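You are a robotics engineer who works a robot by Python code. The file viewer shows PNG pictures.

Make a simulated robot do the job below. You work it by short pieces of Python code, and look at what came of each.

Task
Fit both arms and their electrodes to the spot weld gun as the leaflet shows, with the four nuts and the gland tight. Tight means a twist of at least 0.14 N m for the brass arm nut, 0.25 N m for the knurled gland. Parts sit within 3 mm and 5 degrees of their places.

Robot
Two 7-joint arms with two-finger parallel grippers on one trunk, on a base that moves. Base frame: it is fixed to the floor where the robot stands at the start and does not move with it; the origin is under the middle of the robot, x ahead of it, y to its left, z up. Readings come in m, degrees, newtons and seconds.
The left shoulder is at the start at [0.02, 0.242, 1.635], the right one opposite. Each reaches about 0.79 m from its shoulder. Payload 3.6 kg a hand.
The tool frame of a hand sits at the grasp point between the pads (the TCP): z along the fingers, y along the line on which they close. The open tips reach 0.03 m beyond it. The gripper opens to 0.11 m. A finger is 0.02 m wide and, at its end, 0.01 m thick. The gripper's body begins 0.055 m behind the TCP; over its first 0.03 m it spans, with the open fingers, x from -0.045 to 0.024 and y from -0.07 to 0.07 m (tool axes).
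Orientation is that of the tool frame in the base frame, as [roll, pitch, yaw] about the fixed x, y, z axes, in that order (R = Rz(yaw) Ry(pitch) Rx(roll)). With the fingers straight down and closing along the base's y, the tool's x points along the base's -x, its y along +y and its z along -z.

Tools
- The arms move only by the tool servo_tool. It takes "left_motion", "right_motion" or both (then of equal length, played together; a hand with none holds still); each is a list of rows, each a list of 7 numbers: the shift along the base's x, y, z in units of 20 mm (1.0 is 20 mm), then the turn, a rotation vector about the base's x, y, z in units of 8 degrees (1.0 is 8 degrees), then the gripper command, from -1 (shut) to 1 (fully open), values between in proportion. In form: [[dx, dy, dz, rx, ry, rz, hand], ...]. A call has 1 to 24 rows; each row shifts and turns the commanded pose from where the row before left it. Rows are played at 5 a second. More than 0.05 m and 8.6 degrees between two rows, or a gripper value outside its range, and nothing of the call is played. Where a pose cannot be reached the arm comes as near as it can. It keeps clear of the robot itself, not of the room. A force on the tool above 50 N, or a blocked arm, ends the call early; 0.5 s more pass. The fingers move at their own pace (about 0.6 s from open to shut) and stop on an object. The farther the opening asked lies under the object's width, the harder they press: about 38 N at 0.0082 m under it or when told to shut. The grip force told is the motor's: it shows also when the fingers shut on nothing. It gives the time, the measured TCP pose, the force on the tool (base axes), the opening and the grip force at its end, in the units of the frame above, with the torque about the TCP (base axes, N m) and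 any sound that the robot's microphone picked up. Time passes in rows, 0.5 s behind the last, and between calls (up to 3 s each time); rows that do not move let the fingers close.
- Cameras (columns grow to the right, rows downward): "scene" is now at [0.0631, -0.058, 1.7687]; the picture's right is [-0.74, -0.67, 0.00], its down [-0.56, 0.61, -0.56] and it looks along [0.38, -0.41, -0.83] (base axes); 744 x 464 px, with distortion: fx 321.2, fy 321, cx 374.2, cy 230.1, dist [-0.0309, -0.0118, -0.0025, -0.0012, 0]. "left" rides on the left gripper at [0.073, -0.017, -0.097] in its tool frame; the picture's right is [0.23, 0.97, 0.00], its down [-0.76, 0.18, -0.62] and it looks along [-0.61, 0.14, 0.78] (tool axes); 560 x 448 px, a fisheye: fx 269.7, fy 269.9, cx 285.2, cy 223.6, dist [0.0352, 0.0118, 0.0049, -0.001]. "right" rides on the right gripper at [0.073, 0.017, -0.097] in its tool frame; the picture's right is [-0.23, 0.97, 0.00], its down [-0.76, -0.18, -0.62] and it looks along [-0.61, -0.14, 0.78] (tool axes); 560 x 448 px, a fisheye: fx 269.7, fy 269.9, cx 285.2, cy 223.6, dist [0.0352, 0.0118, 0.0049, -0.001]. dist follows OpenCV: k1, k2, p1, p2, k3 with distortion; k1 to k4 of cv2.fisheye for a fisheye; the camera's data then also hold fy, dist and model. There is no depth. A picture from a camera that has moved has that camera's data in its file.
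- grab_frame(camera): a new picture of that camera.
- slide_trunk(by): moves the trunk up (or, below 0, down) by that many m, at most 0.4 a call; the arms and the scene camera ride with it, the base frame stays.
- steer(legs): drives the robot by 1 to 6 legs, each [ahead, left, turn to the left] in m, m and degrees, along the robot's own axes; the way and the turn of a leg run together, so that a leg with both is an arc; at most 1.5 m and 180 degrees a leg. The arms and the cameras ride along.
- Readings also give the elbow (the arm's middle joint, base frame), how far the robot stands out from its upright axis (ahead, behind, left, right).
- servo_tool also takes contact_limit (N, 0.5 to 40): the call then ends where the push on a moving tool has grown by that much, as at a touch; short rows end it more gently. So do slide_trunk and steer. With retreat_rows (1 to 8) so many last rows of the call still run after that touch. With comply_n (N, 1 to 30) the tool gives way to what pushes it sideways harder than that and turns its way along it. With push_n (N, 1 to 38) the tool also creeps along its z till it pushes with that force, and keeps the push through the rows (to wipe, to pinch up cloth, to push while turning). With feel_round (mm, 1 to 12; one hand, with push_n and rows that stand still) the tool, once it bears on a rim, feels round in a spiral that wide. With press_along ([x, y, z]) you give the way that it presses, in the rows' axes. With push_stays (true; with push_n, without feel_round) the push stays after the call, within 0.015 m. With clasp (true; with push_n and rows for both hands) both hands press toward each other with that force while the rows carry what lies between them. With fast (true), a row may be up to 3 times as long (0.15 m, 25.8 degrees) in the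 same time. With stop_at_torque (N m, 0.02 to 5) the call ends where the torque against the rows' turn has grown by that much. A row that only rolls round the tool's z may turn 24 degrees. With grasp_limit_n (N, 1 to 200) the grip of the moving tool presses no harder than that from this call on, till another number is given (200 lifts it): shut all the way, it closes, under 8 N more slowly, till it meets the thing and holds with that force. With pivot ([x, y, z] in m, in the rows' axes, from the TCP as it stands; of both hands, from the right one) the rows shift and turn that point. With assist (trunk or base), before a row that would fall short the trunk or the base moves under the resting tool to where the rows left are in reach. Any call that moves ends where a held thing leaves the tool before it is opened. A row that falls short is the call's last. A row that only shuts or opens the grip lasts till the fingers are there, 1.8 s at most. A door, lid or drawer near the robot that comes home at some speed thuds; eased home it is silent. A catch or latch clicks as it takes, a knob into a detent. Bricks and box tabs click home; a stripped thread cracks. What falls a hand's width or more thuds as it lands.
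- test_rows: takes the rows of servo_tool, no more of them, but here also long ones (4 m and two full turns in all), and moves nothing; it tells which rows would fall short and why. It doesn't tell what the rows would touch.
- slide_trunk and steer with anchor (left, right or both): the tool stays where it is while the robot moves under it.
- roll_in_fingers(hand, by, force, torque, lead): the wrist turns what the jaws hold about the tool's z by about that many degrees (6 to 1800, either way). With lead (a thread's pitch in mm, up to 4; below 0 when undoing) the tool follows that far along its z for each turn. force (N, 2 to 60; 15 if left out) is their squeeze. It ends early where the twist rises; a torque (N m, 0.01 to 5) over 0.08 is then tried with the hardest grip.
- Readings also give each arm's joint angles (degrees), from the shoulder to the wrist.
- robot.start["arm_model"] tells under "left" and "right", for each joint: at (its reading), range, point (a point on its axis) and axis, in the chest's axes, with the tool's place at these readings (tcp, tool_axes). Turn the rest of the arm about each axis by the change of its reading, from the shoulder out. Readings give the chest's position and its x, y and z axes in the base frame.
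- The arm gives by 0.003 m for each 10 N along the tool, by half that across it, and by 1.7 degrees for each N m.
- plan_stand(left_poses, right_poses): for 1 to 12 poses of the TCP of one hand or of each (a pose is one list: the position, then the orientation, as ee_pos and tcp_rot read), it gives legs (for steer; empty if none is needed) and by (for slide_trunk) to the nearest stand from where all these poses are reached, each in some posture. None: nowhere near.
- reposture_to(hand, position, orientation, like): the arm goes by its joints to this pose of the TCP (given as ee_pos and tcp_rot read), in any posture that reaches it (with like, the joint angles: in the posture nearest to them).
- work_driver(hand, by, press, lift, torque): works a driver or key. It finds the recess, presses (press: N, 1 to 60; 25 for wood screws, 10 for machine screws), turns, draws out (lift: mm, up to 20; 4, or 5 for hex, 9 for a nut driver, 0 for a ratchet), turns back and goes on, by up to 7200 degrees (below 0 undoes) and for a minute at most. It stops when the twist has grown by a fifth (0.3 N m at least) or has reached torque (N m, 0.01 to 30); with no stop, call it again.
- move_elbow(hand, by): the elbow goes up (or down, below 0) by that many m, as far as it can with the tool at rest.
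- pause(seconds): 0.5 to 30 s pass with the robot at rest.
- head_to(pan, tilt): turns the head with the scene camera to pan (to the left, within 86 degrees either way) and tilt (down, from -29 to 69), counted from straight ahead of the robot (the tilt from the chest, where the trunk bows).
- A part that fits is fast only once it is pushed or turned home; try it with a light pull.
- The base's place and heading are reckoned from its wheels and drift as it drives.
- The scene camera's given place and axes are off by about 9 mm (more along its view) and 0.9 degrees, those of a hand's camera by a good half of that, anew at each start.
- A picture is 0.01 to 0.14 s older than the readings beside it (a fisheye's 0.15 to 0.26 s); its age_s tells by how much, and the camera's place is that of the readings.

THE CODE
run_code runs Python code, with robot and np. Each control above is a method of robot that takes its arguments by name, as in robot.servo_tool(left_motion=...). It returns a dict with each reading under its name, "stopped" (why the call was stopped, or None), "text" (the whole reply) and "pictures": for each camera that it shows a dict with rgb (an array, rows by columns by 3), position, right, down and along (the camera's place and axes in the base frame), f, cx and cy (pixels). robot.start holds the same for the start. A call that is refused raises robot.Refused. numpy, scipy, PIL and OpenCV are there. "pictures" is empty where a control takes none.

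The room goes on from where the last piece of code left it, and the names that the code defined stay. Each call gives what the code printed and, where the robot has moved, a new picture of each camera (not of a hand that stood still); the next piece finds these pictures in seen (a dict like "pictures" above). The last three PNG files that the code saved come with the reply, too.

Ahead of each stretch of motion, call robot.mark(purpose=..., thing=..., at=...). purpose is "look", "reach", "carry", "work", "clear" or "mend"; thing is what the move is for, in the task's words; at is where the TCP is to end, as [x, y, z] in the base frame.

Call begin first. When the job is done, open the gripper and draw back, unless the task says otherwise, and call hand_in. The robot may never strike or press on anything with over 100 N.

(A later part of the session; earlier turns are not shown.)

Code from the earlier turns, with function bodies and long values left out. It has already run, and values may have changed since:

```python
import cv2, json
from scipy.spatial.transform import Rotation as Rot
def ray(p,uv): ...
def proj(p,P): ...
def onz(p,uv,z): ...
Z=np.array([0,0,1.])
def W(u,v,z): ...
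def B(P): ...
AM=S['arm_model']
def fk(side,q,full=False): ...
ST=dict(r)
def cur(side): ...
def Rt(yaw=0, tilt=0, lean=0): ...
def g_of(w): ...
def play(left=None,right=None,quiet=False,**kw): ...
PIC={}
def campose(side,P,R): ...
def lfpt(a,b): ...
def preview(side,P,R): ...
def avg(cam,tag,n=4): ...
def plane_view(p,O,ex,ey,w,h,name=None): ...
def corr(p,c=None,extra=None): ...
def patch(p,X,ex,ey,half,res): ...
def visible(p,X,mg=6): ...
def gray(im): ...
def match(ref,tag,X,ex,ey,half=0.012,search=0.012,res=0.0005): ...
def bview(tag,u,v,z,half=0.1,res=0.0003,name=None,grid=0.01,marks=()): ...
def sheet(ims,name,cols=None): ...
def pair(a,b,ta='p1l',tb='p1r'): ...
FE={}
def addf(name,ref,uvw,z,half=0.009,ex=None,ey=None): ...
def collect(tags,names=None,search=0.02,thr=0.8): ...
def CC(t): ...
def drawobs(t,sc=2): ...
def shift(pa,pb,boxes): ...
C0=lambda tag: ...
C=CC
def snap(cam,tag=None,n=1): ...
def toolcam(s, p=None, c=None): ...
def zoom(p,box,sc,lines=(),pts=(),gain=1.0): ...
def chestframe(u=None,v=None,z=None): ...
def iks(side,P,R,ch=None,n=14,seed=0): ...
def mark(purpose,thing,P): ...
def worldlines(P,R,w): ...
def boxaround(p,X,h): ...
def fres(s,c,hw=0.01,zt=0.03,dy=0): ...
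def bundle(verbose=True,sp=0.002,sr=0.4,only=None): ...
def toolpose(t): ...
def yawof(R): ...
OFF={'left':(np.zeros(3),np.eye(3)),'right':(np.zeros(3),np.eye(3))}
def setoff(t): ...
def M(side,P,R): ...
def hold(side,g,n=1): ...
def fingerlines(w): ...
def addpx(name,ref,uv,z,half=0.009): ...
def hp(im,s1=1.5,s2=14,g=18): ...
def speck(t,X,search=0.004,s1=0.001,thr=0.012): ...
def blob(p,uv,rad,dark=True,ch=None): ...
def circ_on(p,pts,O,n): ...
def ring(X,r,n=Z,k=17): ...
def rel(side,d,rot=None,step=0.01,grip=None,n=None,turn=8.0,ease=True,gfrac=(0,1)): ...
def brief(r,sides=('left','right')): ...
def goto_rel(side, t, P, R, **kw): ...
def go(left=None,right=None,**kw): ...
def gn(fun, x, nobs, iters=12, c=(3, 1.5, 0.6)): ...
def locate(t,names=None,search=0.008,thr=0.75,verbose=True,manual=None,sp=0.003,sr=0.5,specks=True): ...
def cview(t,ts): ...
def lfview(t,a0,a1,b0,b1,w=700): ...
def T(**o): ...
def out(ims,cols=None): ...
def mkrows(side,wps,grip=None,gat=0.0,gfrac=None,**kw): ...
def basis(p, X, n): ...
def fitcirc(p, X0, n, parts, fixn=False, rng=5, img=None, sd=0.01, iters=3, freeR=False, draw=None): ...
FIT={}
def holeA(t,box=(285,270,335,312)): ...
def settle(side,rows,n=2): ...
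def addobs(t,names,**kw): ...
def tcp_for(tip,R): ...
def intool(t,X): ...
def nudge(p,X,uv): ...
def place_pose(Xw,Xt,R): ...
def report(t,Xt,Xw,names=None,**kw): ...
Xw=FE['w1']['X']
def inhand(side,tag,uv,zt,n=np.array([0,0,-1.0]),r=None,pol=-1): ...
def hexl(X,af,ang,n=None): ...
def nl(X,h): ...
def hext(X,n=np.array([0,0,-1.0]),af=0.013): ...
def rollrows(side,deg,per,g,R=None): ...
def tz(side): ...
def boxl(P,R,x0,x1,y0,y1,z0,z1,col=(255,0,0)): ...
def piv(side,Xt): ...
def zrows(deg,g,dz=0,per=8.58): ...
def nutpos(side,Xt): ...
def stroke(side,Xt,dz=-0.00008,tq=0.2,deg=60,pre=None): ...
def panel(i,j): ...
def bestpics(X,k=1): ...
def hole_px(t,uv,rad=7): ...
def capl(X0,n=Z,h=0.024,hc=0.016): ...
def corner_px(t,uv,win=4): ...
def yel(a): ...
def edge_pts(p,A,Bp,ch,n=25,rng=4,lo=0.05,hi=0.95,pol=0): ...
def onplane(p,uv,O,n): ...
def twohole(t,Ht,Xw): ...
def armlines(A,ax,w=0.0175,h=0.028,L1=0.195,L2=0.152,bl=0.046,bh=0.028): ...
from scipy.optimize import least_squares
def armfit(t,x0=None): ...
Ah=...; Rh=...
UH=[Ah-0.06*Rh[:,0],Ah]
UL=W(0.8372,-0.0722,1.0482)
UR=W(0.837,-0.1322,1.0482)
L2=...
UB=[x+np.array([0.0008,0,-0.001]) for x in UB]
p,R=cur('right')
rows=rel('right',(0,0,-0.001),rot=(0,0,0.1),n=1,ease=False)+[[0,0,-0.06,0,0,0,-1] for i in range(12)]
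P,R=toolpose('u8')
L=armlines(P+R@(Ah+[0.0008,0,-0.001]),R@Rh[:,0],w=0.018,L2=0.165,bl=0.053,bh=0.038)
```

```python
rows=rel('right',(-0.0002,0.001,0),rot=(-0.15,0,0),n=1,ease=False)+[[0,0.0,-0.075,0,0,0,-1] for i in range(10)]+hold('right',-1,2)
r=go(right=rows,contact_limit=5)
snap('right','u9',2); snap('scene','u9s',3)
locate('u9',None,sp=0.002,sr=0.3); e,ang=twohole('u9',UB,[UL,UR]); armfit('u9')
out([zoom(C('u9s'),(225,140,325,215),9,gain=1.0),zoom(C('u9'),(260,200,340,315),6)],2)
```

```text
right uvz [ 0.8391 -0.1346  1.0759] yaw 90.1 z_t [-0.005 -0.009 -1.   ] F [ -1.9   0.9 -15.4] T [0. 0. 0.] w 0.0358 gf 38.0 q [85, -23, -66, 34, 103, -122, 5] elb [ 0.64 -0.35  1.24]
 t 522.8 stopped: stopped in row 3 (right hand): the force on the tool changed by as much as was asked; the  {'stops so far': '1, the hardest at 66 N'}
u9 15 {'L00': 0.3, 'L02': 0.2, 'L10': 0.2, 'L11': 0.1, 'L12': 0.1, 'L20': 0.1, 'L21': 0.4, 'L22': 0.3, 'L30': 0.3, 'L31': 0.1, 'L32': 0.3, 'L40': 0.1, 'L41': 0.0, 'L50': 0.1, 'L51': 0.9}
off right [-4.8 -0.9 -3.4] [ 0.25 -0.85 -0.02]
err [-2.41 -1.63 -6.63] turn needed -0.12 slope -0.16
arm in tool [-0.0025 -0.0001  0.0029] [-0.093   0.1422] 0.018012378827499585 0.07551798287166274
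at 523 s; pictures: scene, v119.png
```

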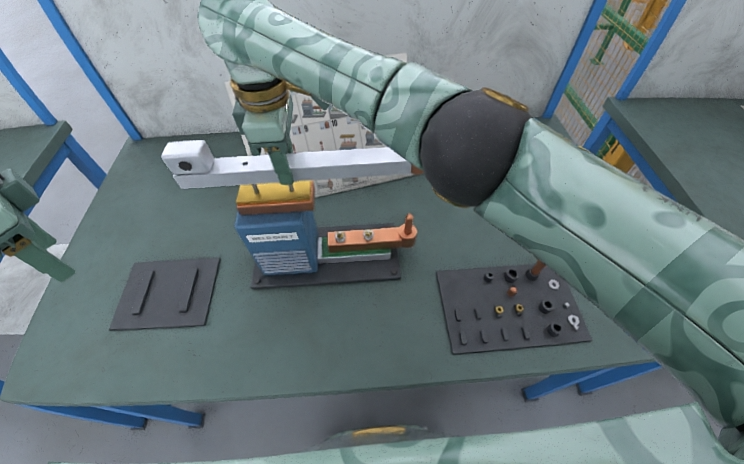

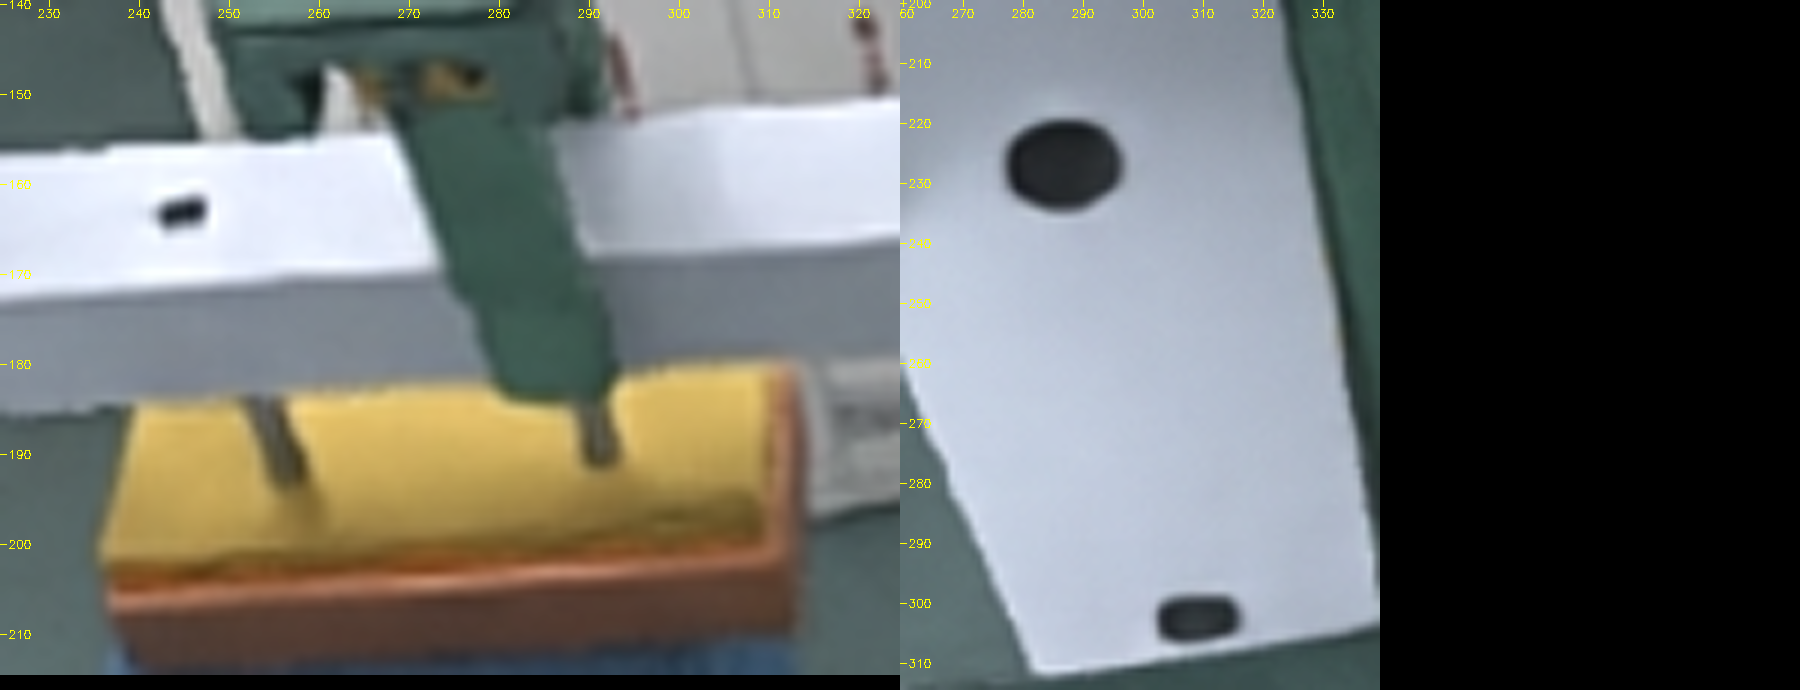

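```python
rows=[[0,0,-0.075,0,0,0,-1] for i in range(8)]+hold('right',-1,2)
r=go(right=rows,contact_limit=10,comply_n=2.5)
snap('right','u10',2); snap('scene','u10s',3)
OFF['right']=(W(-0.0025,0,-0.002),np.eye(3))
locate('u10',None,sp=0.0015,sr=0.3); e,ang=twohole('u10',UB,[UL,UR]); armfit('u10')
out([zoom(C('u10s'),(225,140,325,215),9,gain=1.0),zoom(C('u10'),(260,200,340,315),6)],2)
```

```text
right uvz [ 0.8387 -0.1346  1.0654] yaw 90.1 z_t [-0.005 -0.009 -1.   ] F [ -0.6  -1.3 -15. ] T [-0.02  0.02 -0.02] w 0.0358 gf 37.6 q [84, -23, -66, 33, 102, -120, 3] elb [ 0.64 -0.35  1.24]
 t 524.9 stopped:  {'left_mean force': [-0.05, 0.13, 0.08], 'right_mean force': [-1.24, 0.4, -15.38], 'stops so far': '1, the hardest at 66 N'}
u10 14 {'L00': 0.3, 'L02': 0.2, 'L10': 0.2, 'L11': 0.0, 'L12': 0.1, 'L20': 0.2, 'L21': 0.3, 'L22': 0.3, 'L30': 0.4, 'L31': 0.2, 'L32': 0.4, 'L40': 0.2, 'L41': 0.2, 'L50': 0.2}
off right [-2.4 -0.7 -3. ] [ 0.13 -0.37 -0.07]
err [ -0.6   -1.41 -16.86] turn needed -0.08 slope -0.29
arm in tool [-0.0025 -0.0001  0.0028] [-0.0998  0.1352] 0.018011243219076267 0.09693839543433275
at 525 s; pictures: scene, right, v120.png
```

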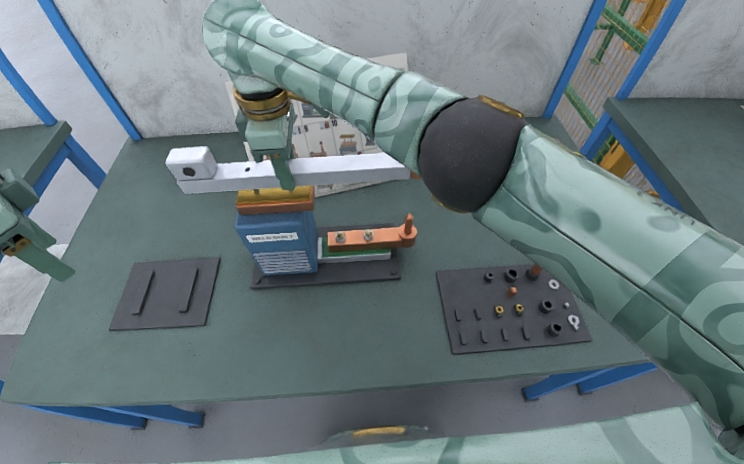

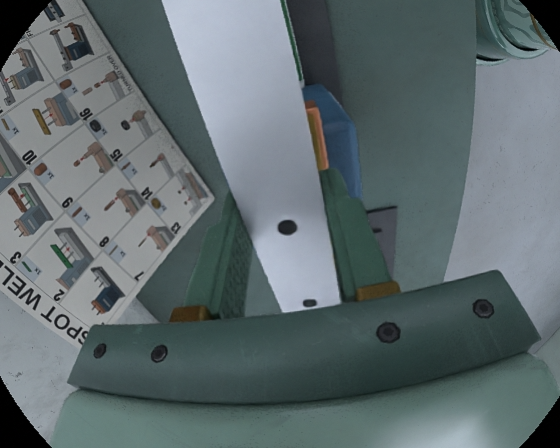

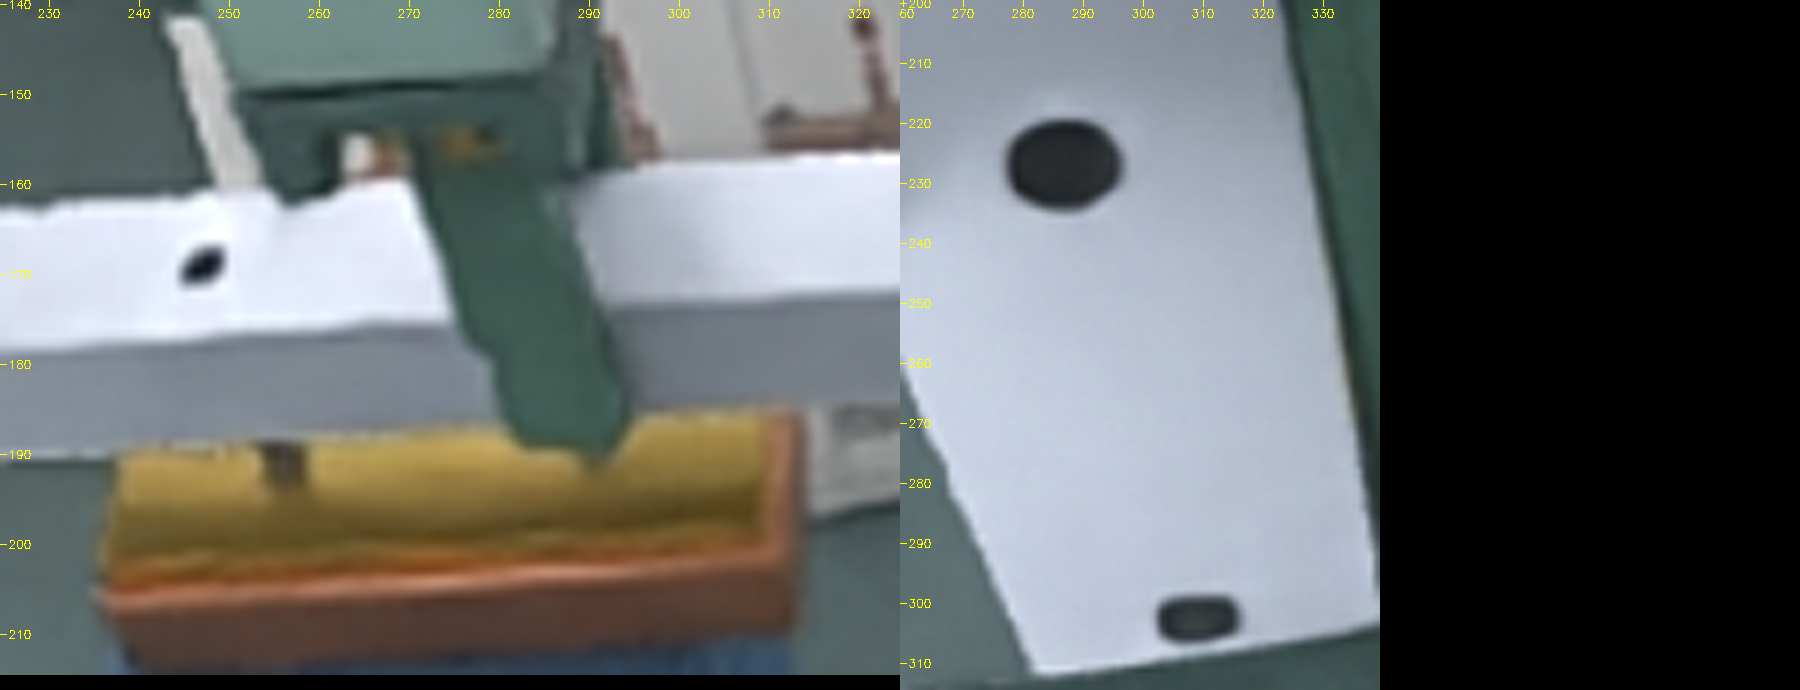

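```python
rows=rel('right',(0,0,-0.003),rot=(0.25,0,0),n=1,ease=False)+[[0,0,-0.15,0,0,0,-1] for i in range(6)]+[[0,0,-0.075,0,0,0,-1] for i in range(11)]+hold('right',-1,2)
r=go(right=rows,contact_limit=14,comply_n=3)
snap('right','u11',2); snap('scene','u11s',3)
OFF['right']=(W(-0.0025,0,-0.002),np.eye(3))
locate('u11',None,sp=0.0015,sr=0.3); e,ang=twohole('u11',UB,[UL,UR])
out([zoom(C('u11s'),(225,140,325,215),9,gain=1.0),zoom(C('u11'),(260,200,340,315),6)],2)
```

```text
right uvz [ 0.8387 -0.1349  1.0383] yaw 90.2 z_t [-0.002 -0.002 -1.   ] F [ -0.1   0.3 -11.5] T [ 0.08 -0.05 -0.01] w 0.0358 gf 37.9 q [82, -23, -67, 33, 98, -116, 1] elb [ 0.64 -0.35  1.22]
 t 528.5 stopped: stopped in row 16 (right hand): the force on the tool changed by as much as was asked; the {'stops so far': '1, the hardest at 66 N'}
u11 12 {'L02': 0.2, 'L10': 0.3, 'L11': 0.1, 'L12': 0.1, 'L20': 0.1, 'L21': 0.2, 'L22': 0.4, 'L30': 0.3, 'L31': 0.1, 'L40': 0.1, 'L41': 0.3, 'L50': 0.1}
off right [-2.6  0.3 -1.9] [-0.09 -0.42 -0.26]
err [ -0.55  -0.69 -42.72] turn needed 0.01 slope -0.1
at 528 s; pictures: scene, right, v121.png
```

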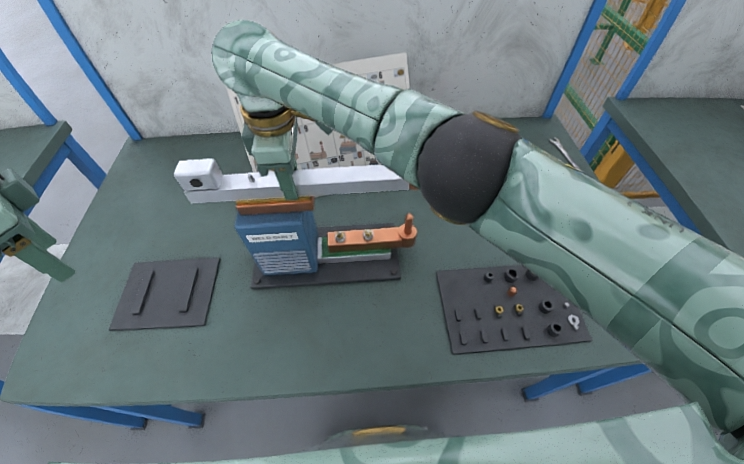

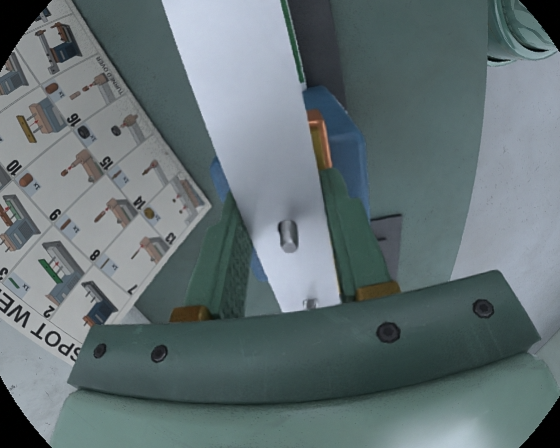

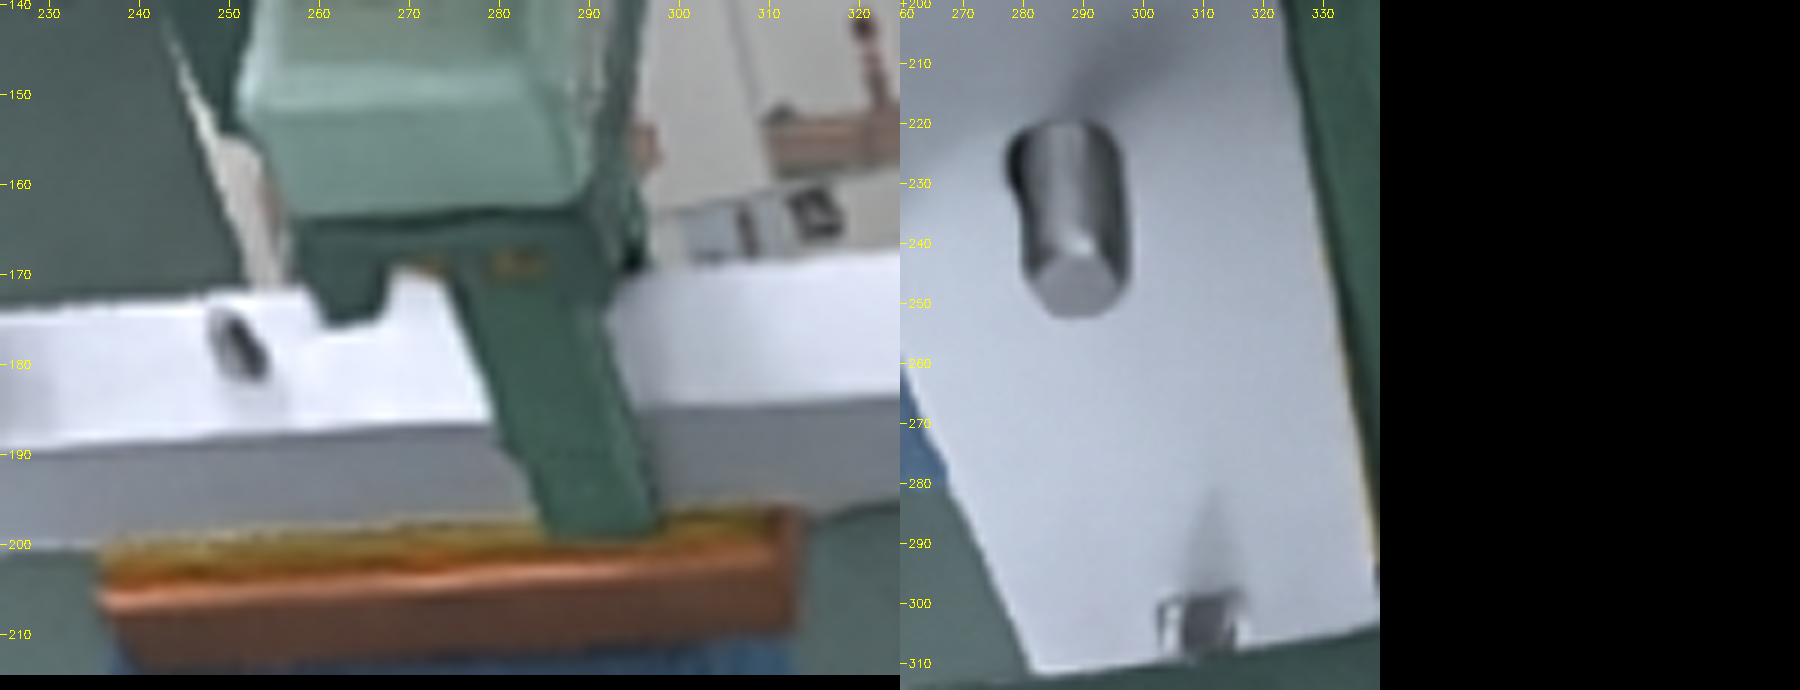

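```python
snap('scene','s200',2); snap('right','r200',2); snap('left','l200',2)
out([cv2.resize(PIC['s200']['rgb'],None,fx=2,fy=2,interpolation=cv2.INTER_CUBIC)])
out([cv2.resize(PIC[t]['rgb'],None,fx=1.6,fy=1.6,interpolation=cv2.INTER_CUBIC) for t in ('r200','l200')])
```

```text
at 528 s; pictures: v122.png, v123.png
```

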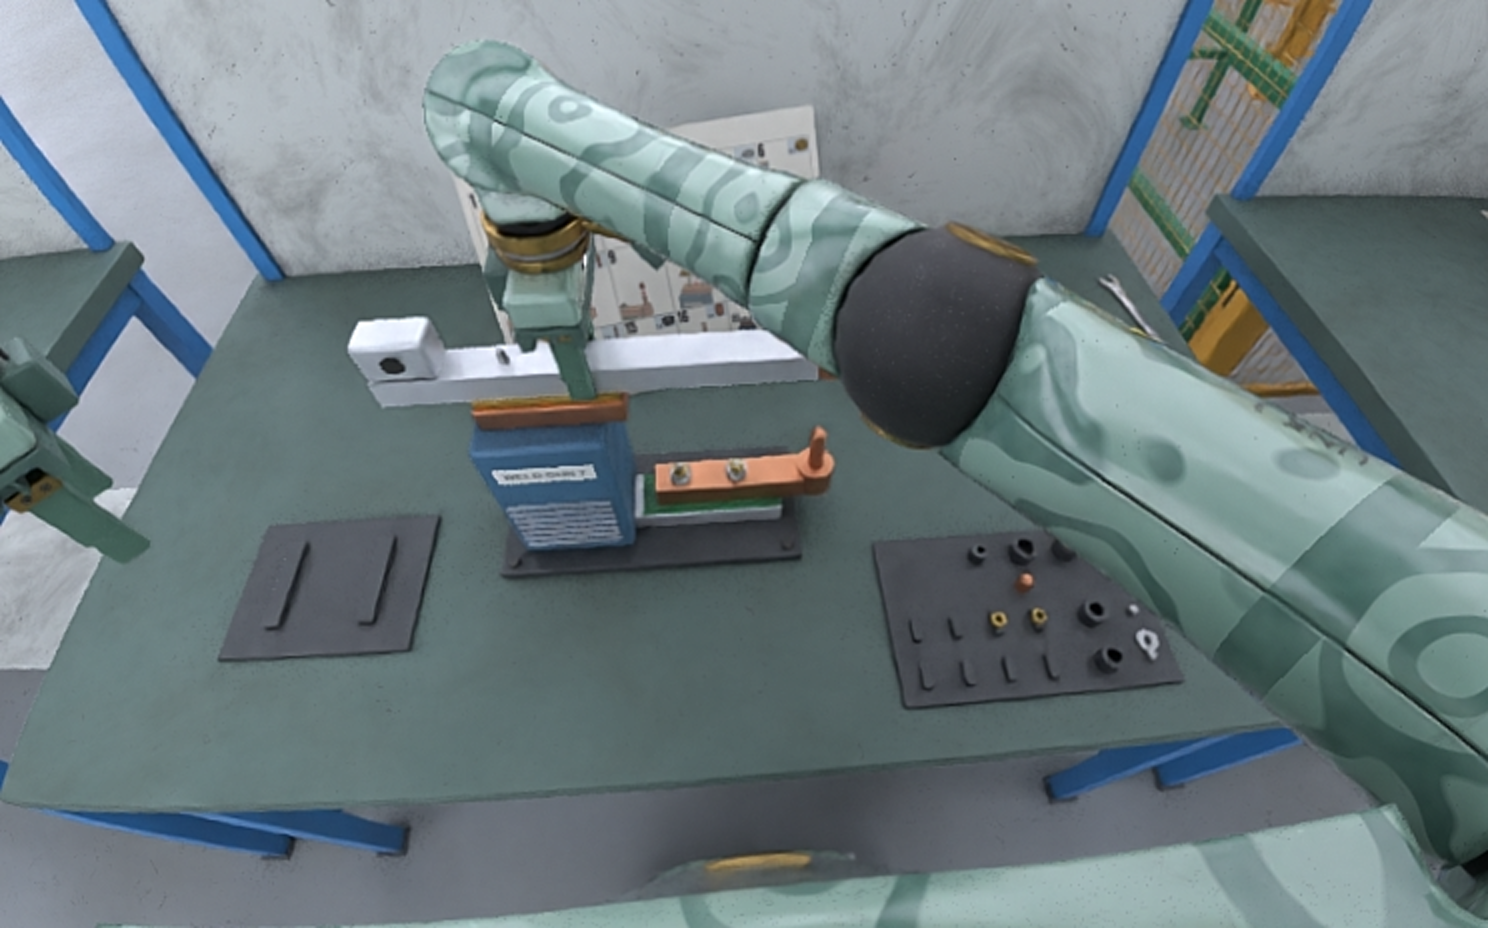

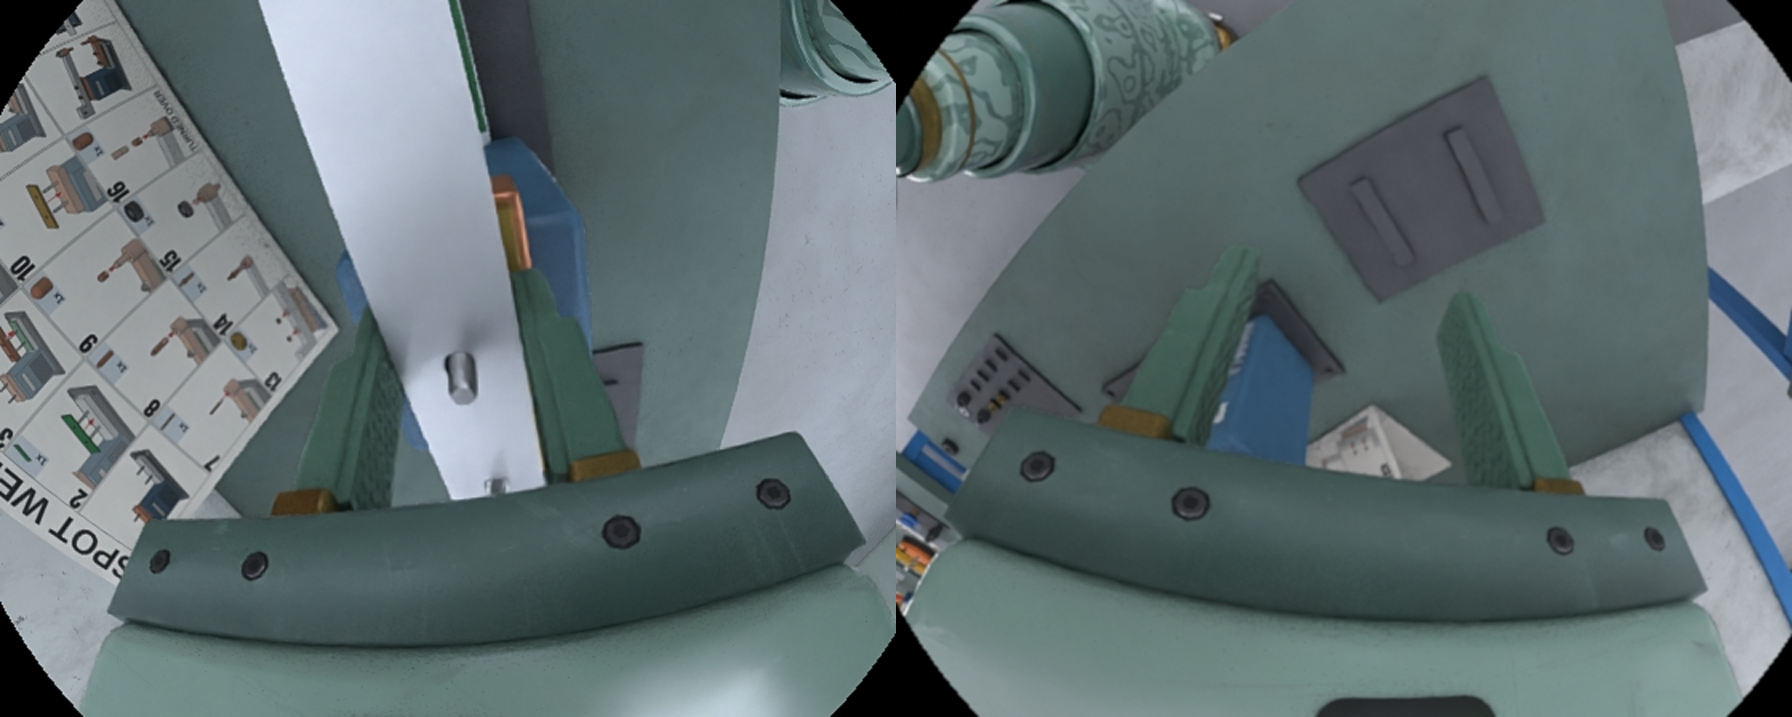

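```python
print(B(ST['chest position']), ST['robot x, y, heading'], ST['trunk travel left (down, up)'])
print(np.array(AM['right']['range']))
c,Rch=chestframe(); p,R_,pts,ax=fk('right',np.array(ST['right_joint angles']),True); print([B(c+Rch@x).round(3) for x in pts])
UR=W(0.837,-0.1322,1.0482); UL=W(0.8372,-0.0722,1.0482)
cv=B(ST['chest position'])[1]
def feas(P,R,dv,dz=0):
    ch=chestframe(v=cv+dv,z=B(ST['chest position'])[2]+dz); o=iks('right',P,R,ch,n=5)
    return ('ok '+str(o[0][0].astype(int).tolist())) if isinstance(o,list) else 'NO %.3f'%o
for dv in (0.08,0.11,0.14):
    print('--- dv',dv)
    for nm,P,R in [('w3',W(0.7169,-0.6544,0.816),Rt(0)),('w4',W(0.6363,-0.6648,0.816),Rt(0)),('n4',W(0.6685,-0.5564,0.823),Rt(0)),
                   ('UR0',W(0.837,-0.1322,1.065),Rt(0)),('UL0',W(0.837,-0.0722,1.065),Rt(0)),('UL0h',W(0.837,-0.0722,1.10),Rt(0)),('UL90',W(0.837,-0.0722,1.065),Rt(90)),('UL-30',W(0.837,-0.0722,1.065),Rt(-30)),
                   ('shank',W(0.7444,-0.6157,0.89),Rt(0)),('holder',W(0.8366,-0.346,1.16),Rt(0)),('gland',W(0.662,-0.857,0.816),Rt(0))]:
        print(nm,feas(P,R,dv))
```

```text
[ 0.3506 -0.2524  1.2756] [0.2161, -0.3468, -19.5] [-0.389, 0.374]
[[ -66.  170.]
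 [ -23.  147.]
 [-147.  147.]
 [   2.  144.]
 [-164.  164.]
 [-164.  164.]
 [-172.  172.]]
[array([ 0.371, -0.426,  1.274]), array([ 0.371, -0.494,  1.274]), array([ 0.455, -0.457,  1.255]), array([ 0.643, -0.346,  1.223]), array([ 0.72 , -0.288,  1.215]), array([ 0.839, -0.134,  1.229]), array([ 0.839, -0.134,  1.174])]
--- dv 0.08
w3 ok [35, 64, -58, 79, 91, -74, 34]
w4 ok [13, 75, -46, 94, 87, -65, 36]
n4 ok [15, 61, -40, 103, 80, -87, 57]
UR0 ok [85, -2, -77, 62, 116, -119, 103]
UL0 ok [86, -15, -77, 44, 112, -117, 97]
UL0h ok [91, -15, -79, 44, 119, -119, 99]
UL90 ok [79, -18, -59, 44, 99, -128, 10]
UL-30 ok [82, -17, -66, 44, 104, -124, 129]
shank ok [26, 57, -29, 90, 92, -104, 48]
holder ok [101, 33, -86, 87, 137, -121, 96]
gland ok [35, 60, -42, 31, 104, -76, -18]
--- dv 0.11
w3 ok [34, 64, -56, 74, 94, -74, 27]
w4 ok [15, 76, -49, 89, 91, -62, 28]
n4 ok [14, 64, -38, 100, 82, -83, 51]
UR0 ok [90, 5, -87, 68, 121, -111, 100]
UL0 ok [71, -16, -47, 54, 96, -143, 108]
UL0h ok [91, -8, -80, 54, 121, -119, 102]
UL90 ok [82, -9, -70, 54, 110, -124, 13]
UL-30 ok [88, -8, -81, 54, 117, -115, 130]
shank ok [28, 60, -32, 86, 94, -99, 42]
holder ok [104, 38, -90, 88, 137, -118, 90]
gland NO 0.011
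--- dv 0.14
w3 ok [36, 65, -57, 68, 97, -72, 20]
w4 ok [11, 75, -42, 83, 95, -63, 21]
n4 ok [17, 68, -43, 96, 84, -77, 45]
UR0 ok [88, 10, -83, 73, 120, -115, 101]
UL0 ok [85, -2, -77, 62, 116, -119, 103]
UL0h ok [95, -1, -88, 62, 126, -113, 100]
UL90 ok [82, -3, -73, 62, 114, -124, 14]
UL-30 ok [81, -3, -69, 62, 112, -127, 136]
shank ok [31, 63, -36, 81, 96, -95, 36]
holder ok [98, 41, -81, 88, 137, -126, 93]
gland NO 0.028
at 528 s; pictures: none, as the robot has not moved
```

```python
p,R=cur('right')
mark('carry','upper arm',p+W(0,0,-0.005))
r=go(right=settle('right',rel('right',(0,0,-0.008),n=5,ease=False)),contact_limit=11)
```

```text
right uvz [ 0.8386 -0.1347  1.0383] yaw 90.2 z_t [-0.002 -0.002 -1.   ] F [ -0.5  -1.8 -11.9] T [-0.02 -0.06  0.  ] w 0.0358 gf 37.7 q [82, -23, -67, 32, 98, -116, 1] elb [ 0.64 -0.35  1.22]
 t 529.8 stopped: stopped in row 4 (right hand): the force on the tool changed by as much as was asked; the  {'stops so far': '1, the hardest at 66 N'}
at 530 s; pictures: scene
```

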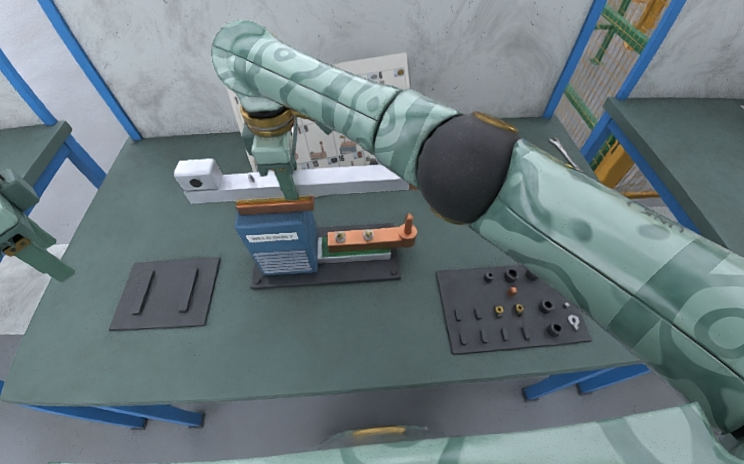

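```python
p,R=cur('right')
mark('clear','upper arm',p+W(0,0,0.06))
r=play(right=hold('right',g_of(0.054),1),quiet=True)
r=go(right=rel('right',(0,0,0.062),step=0.018,ease=True))
snap('right','r201')
W4=W(0.6363,-0.6648,0.789)
Ph=W(0.6363,-0.6648,0.862)-OFF['right'][0]*[1,1,0]
mark('reach','washer',Ph)
p,R=cur('right')
rows=mkrows('right',[(W(0.76,-0.27,1.10),Rt(62)),(W(0.655,-0.56,0.96),Rt(0)),(Ph,Rt(-26))],step=0.035,grip=g_of(0.034),gat=0.3)
print(len(rows))
r=go(right=settle('right',rows))
snap('right','r202',2)
out([cv2.resize(PIC[t]['rgb'],None,fx=1.6,fy=1.6,interpolation=cv2.INTER_CUBIC) for t in ('r201','r202')])
```

```text
right uvz [ 0.8384 -0.1333  1.0995] yaw 90.2 z_t [-0.002 -0.002 -1.   ] F [ 0.7 -0.8  0.1] T [-0.02  0.   -0.03] w 0.0539 gf 0.0 q [88, -24, -62, 33, 104, -125, 6] elb [ 0.64 -0.34  1.25]
 t 533.1 stopped:  {'stops so far': '1, the hardest at 66 N'}
20
right uvz [ 0.6394 -0.6693  0.8624] yaw -25.9 z_t [-0.002 -0.005 -1.   ] F [0.9 0.1 0. ] T [-0.02  0.   -0.01] w 0.0338 gf 0.1 q [42, 79, -75, 110, 85, -70, 83] elb [ 0.43 -0.8   1.21]
 t 537.8 stopped:  {'left_mean force': [0.02, 0.2, 0.01], 'right_mean force': [-0.43, -0.22, 0.0], 'stops so far': '1, the hardest at 66 N'}
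at 538 s; pictures: scene, right, v124.png
```

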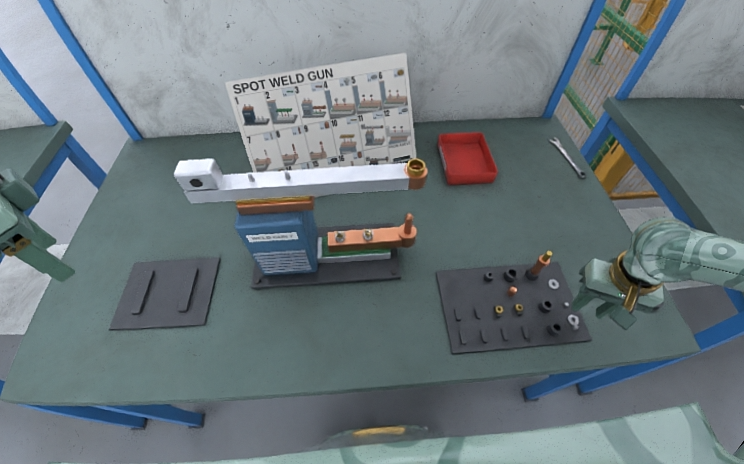

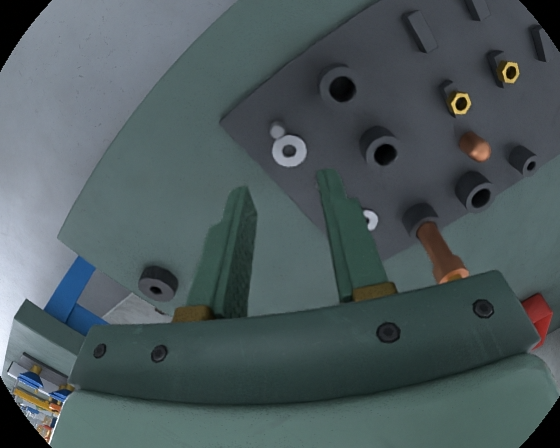

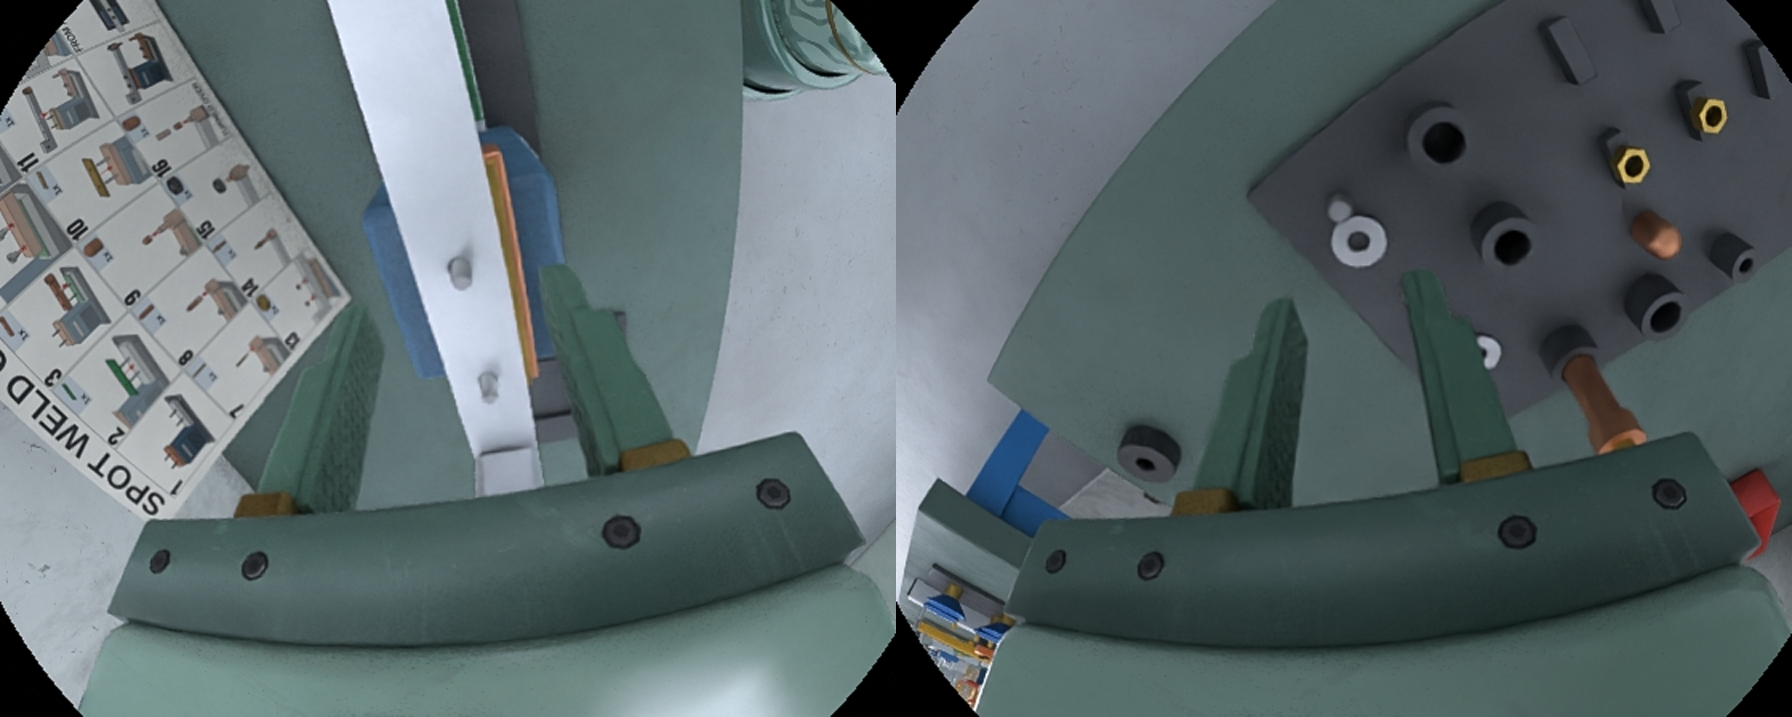

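```python
t='r202'
man={'n3c':hole_px(t,(511,72),5),'n4c':hole_px(t,(460,103),5)}
print(man)
locate(t,['w4','n3c','n4c'],manual=man)
P,R=toolpose(t); print(B(P),OFF['right'][0])
Xw=onz(C(t),(289,150),0.789); Xw=fitcirc(C(t),Xw,Z,[(0.00445,0,0,359,-1),(0.0104,0,0,359,1)],fixn=True,rng=3); print('w4',B(Xw),FIT['res'].std())
L=FIT['lines']
print('peg base',B(onz(C(t),(279,135),0.787)),'peg top?',B(onz(C(t),(277,129),0.797)))
print('gland',B(onz(C(t),(157,289),0.80)))
out([zoom(C(t),(240,100,340,200),8,lines=L),zoom(C(t),(110,240,210,340),8)])
out([bview(t,0.66,-0.63,0.789,half=0.09,res=0.0002)])
```

```text
{'n3c': array([510.561 ,  72.0672]), 'n4c': array([460.8324, 103.2429])}
Traceback (most recent call last):
  File "code187", line 4, in <module>
    locate(t,['w4','n3c','n4c'],manual=man)
    ~~~~~~^^^^^^^^^^^^^^^^^^^^^^^^^^^^^^^^^
  File "code48", line 26, in locate
    pr=C(f['ref']); d=ray(pr,f['uv']); n=np.cross(f['ex'],f['ey']); X=pr['position']+d*((f['X']-pr['position'])@n)/(d@n)
         ~^^^^^^^
KeyError: 'ref'
at 538 s; pictures: none, as the robot has not moved
```

```python
locate(t,['w4'],manual=man)
P,R=toolpose(t); print(B(P),OFF['right'][0])
Xw=onz(C(t),(289,150),0.789); Xw=fitcirc(C(t),Xw,Z,[(0.00445,0,0,359,-1),(0.0104,0,0,359,1)],fixn=True,rng=3); print('w4',B(Xw),FIT['res'].std(),B(FE['w4']['X']))
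L=FIT['lines']
print('peg base',B(onz(C(t),(279,135),0.787)),'peg top?',B(onz(C(t),(277,129),0.797)))
print('gland',B(onz(C(t),(157,289),0.80)))
out([zoom(C(t),(240,100,340,200),8,lines=L),zoom(C(t),(110,240,210,340),8)])
out([bview(t,0.66,-0.63,0.789,half=0.09,res=0.0002)])
```

```text
r202 2 {'n3c': 0.1, 'n4c': 0.1}
off right [-0.8  0.6 -2.1] [-0.05 -0.52  0.13]
[ 0.6386 -0.6687  0.8603] [-0.0005  0.0009 -0.0021]
w4 [ 0.6367 -0.6641  0.789 ] 0.5994854458414035 [ 0.6363 -0.6648  0.7887]
peg base [ 0.625  -0.6626  0.787 ] peg top? [ 0.6186 -0.6586  0.797 ]
gland [ 0.6594 -0.8494  0.8   ]
at 538 s; pictures: v125.png, v126.png
```

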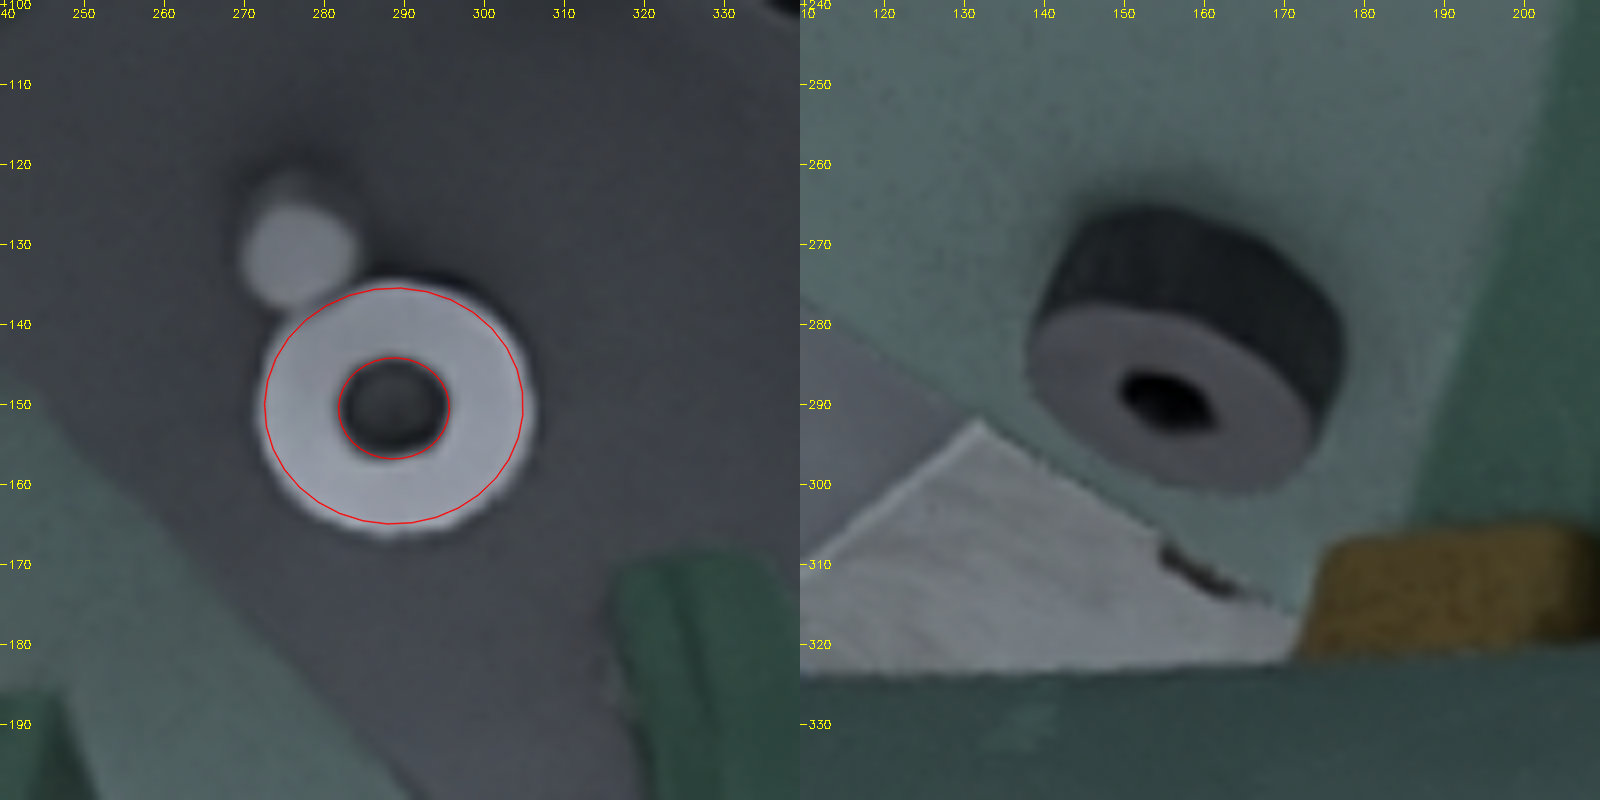

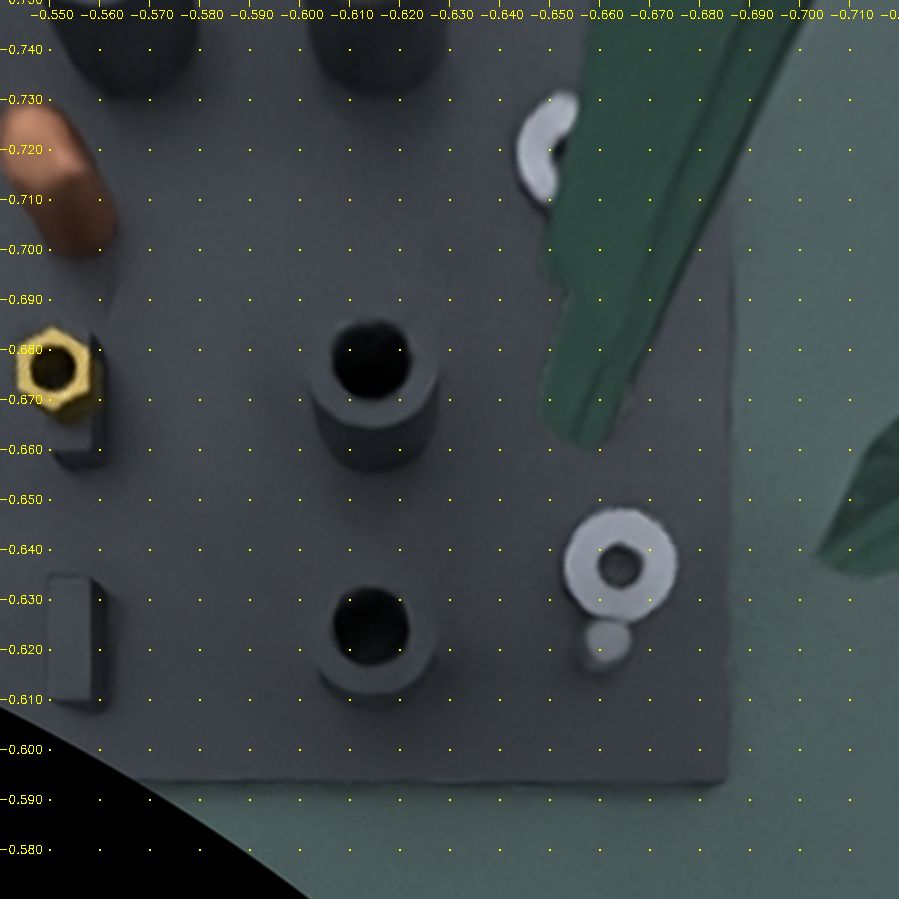

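```python
Pg=W(*B(Xw)[:2],0.824); mark('reach','washer',W(*B(Xw)[:2],0.816))
r=go(right=goto_rel('right',t,Pg,Rt(-26),step=0.012))
r=go(right=rel('right',(0,0,-0.012),n=6,ease=False),contact_limit=3)
snap('right','r203',2)
out([zoom(PIC['r203'],(210,130,360,250),6)])
```

```text
right uvz [ 0.6384 -0.6636  0.8265] yaw -26.1 z_t [-0.005  0.002 -1.   ] F [-0.7  0.2  0.4] T [0.02 0.04 0.03] w 0.0338 gf 0.1 q [39, 75, -76, 106, 81, -66, 82] elb [ 0.44 -0.79  1.19]
 t 539.3 stopped:  {'stops so far': '1, the hardest at 66 N'}
right uvz [ 0.638  -0.6644  0.8156] yaw -26.1 z_t [-0.005  0.002 -1.   ] F [-0.9 -1.1  2.4] T [ 0.03 -0.01  0.04] w 0.0336 gf 0.1 q [38, 73, -76, 104, 80, -65, 82] elb [ 0.44 -0.79  1.18]
 t 541.3 stopped: stopped in row 6 (right hand): the force on the tool changed by as much as was asked; the  {'stops so far': '1, the hardest at 66 N'}
at 541 s; pictures: scene, right, v127.png
```

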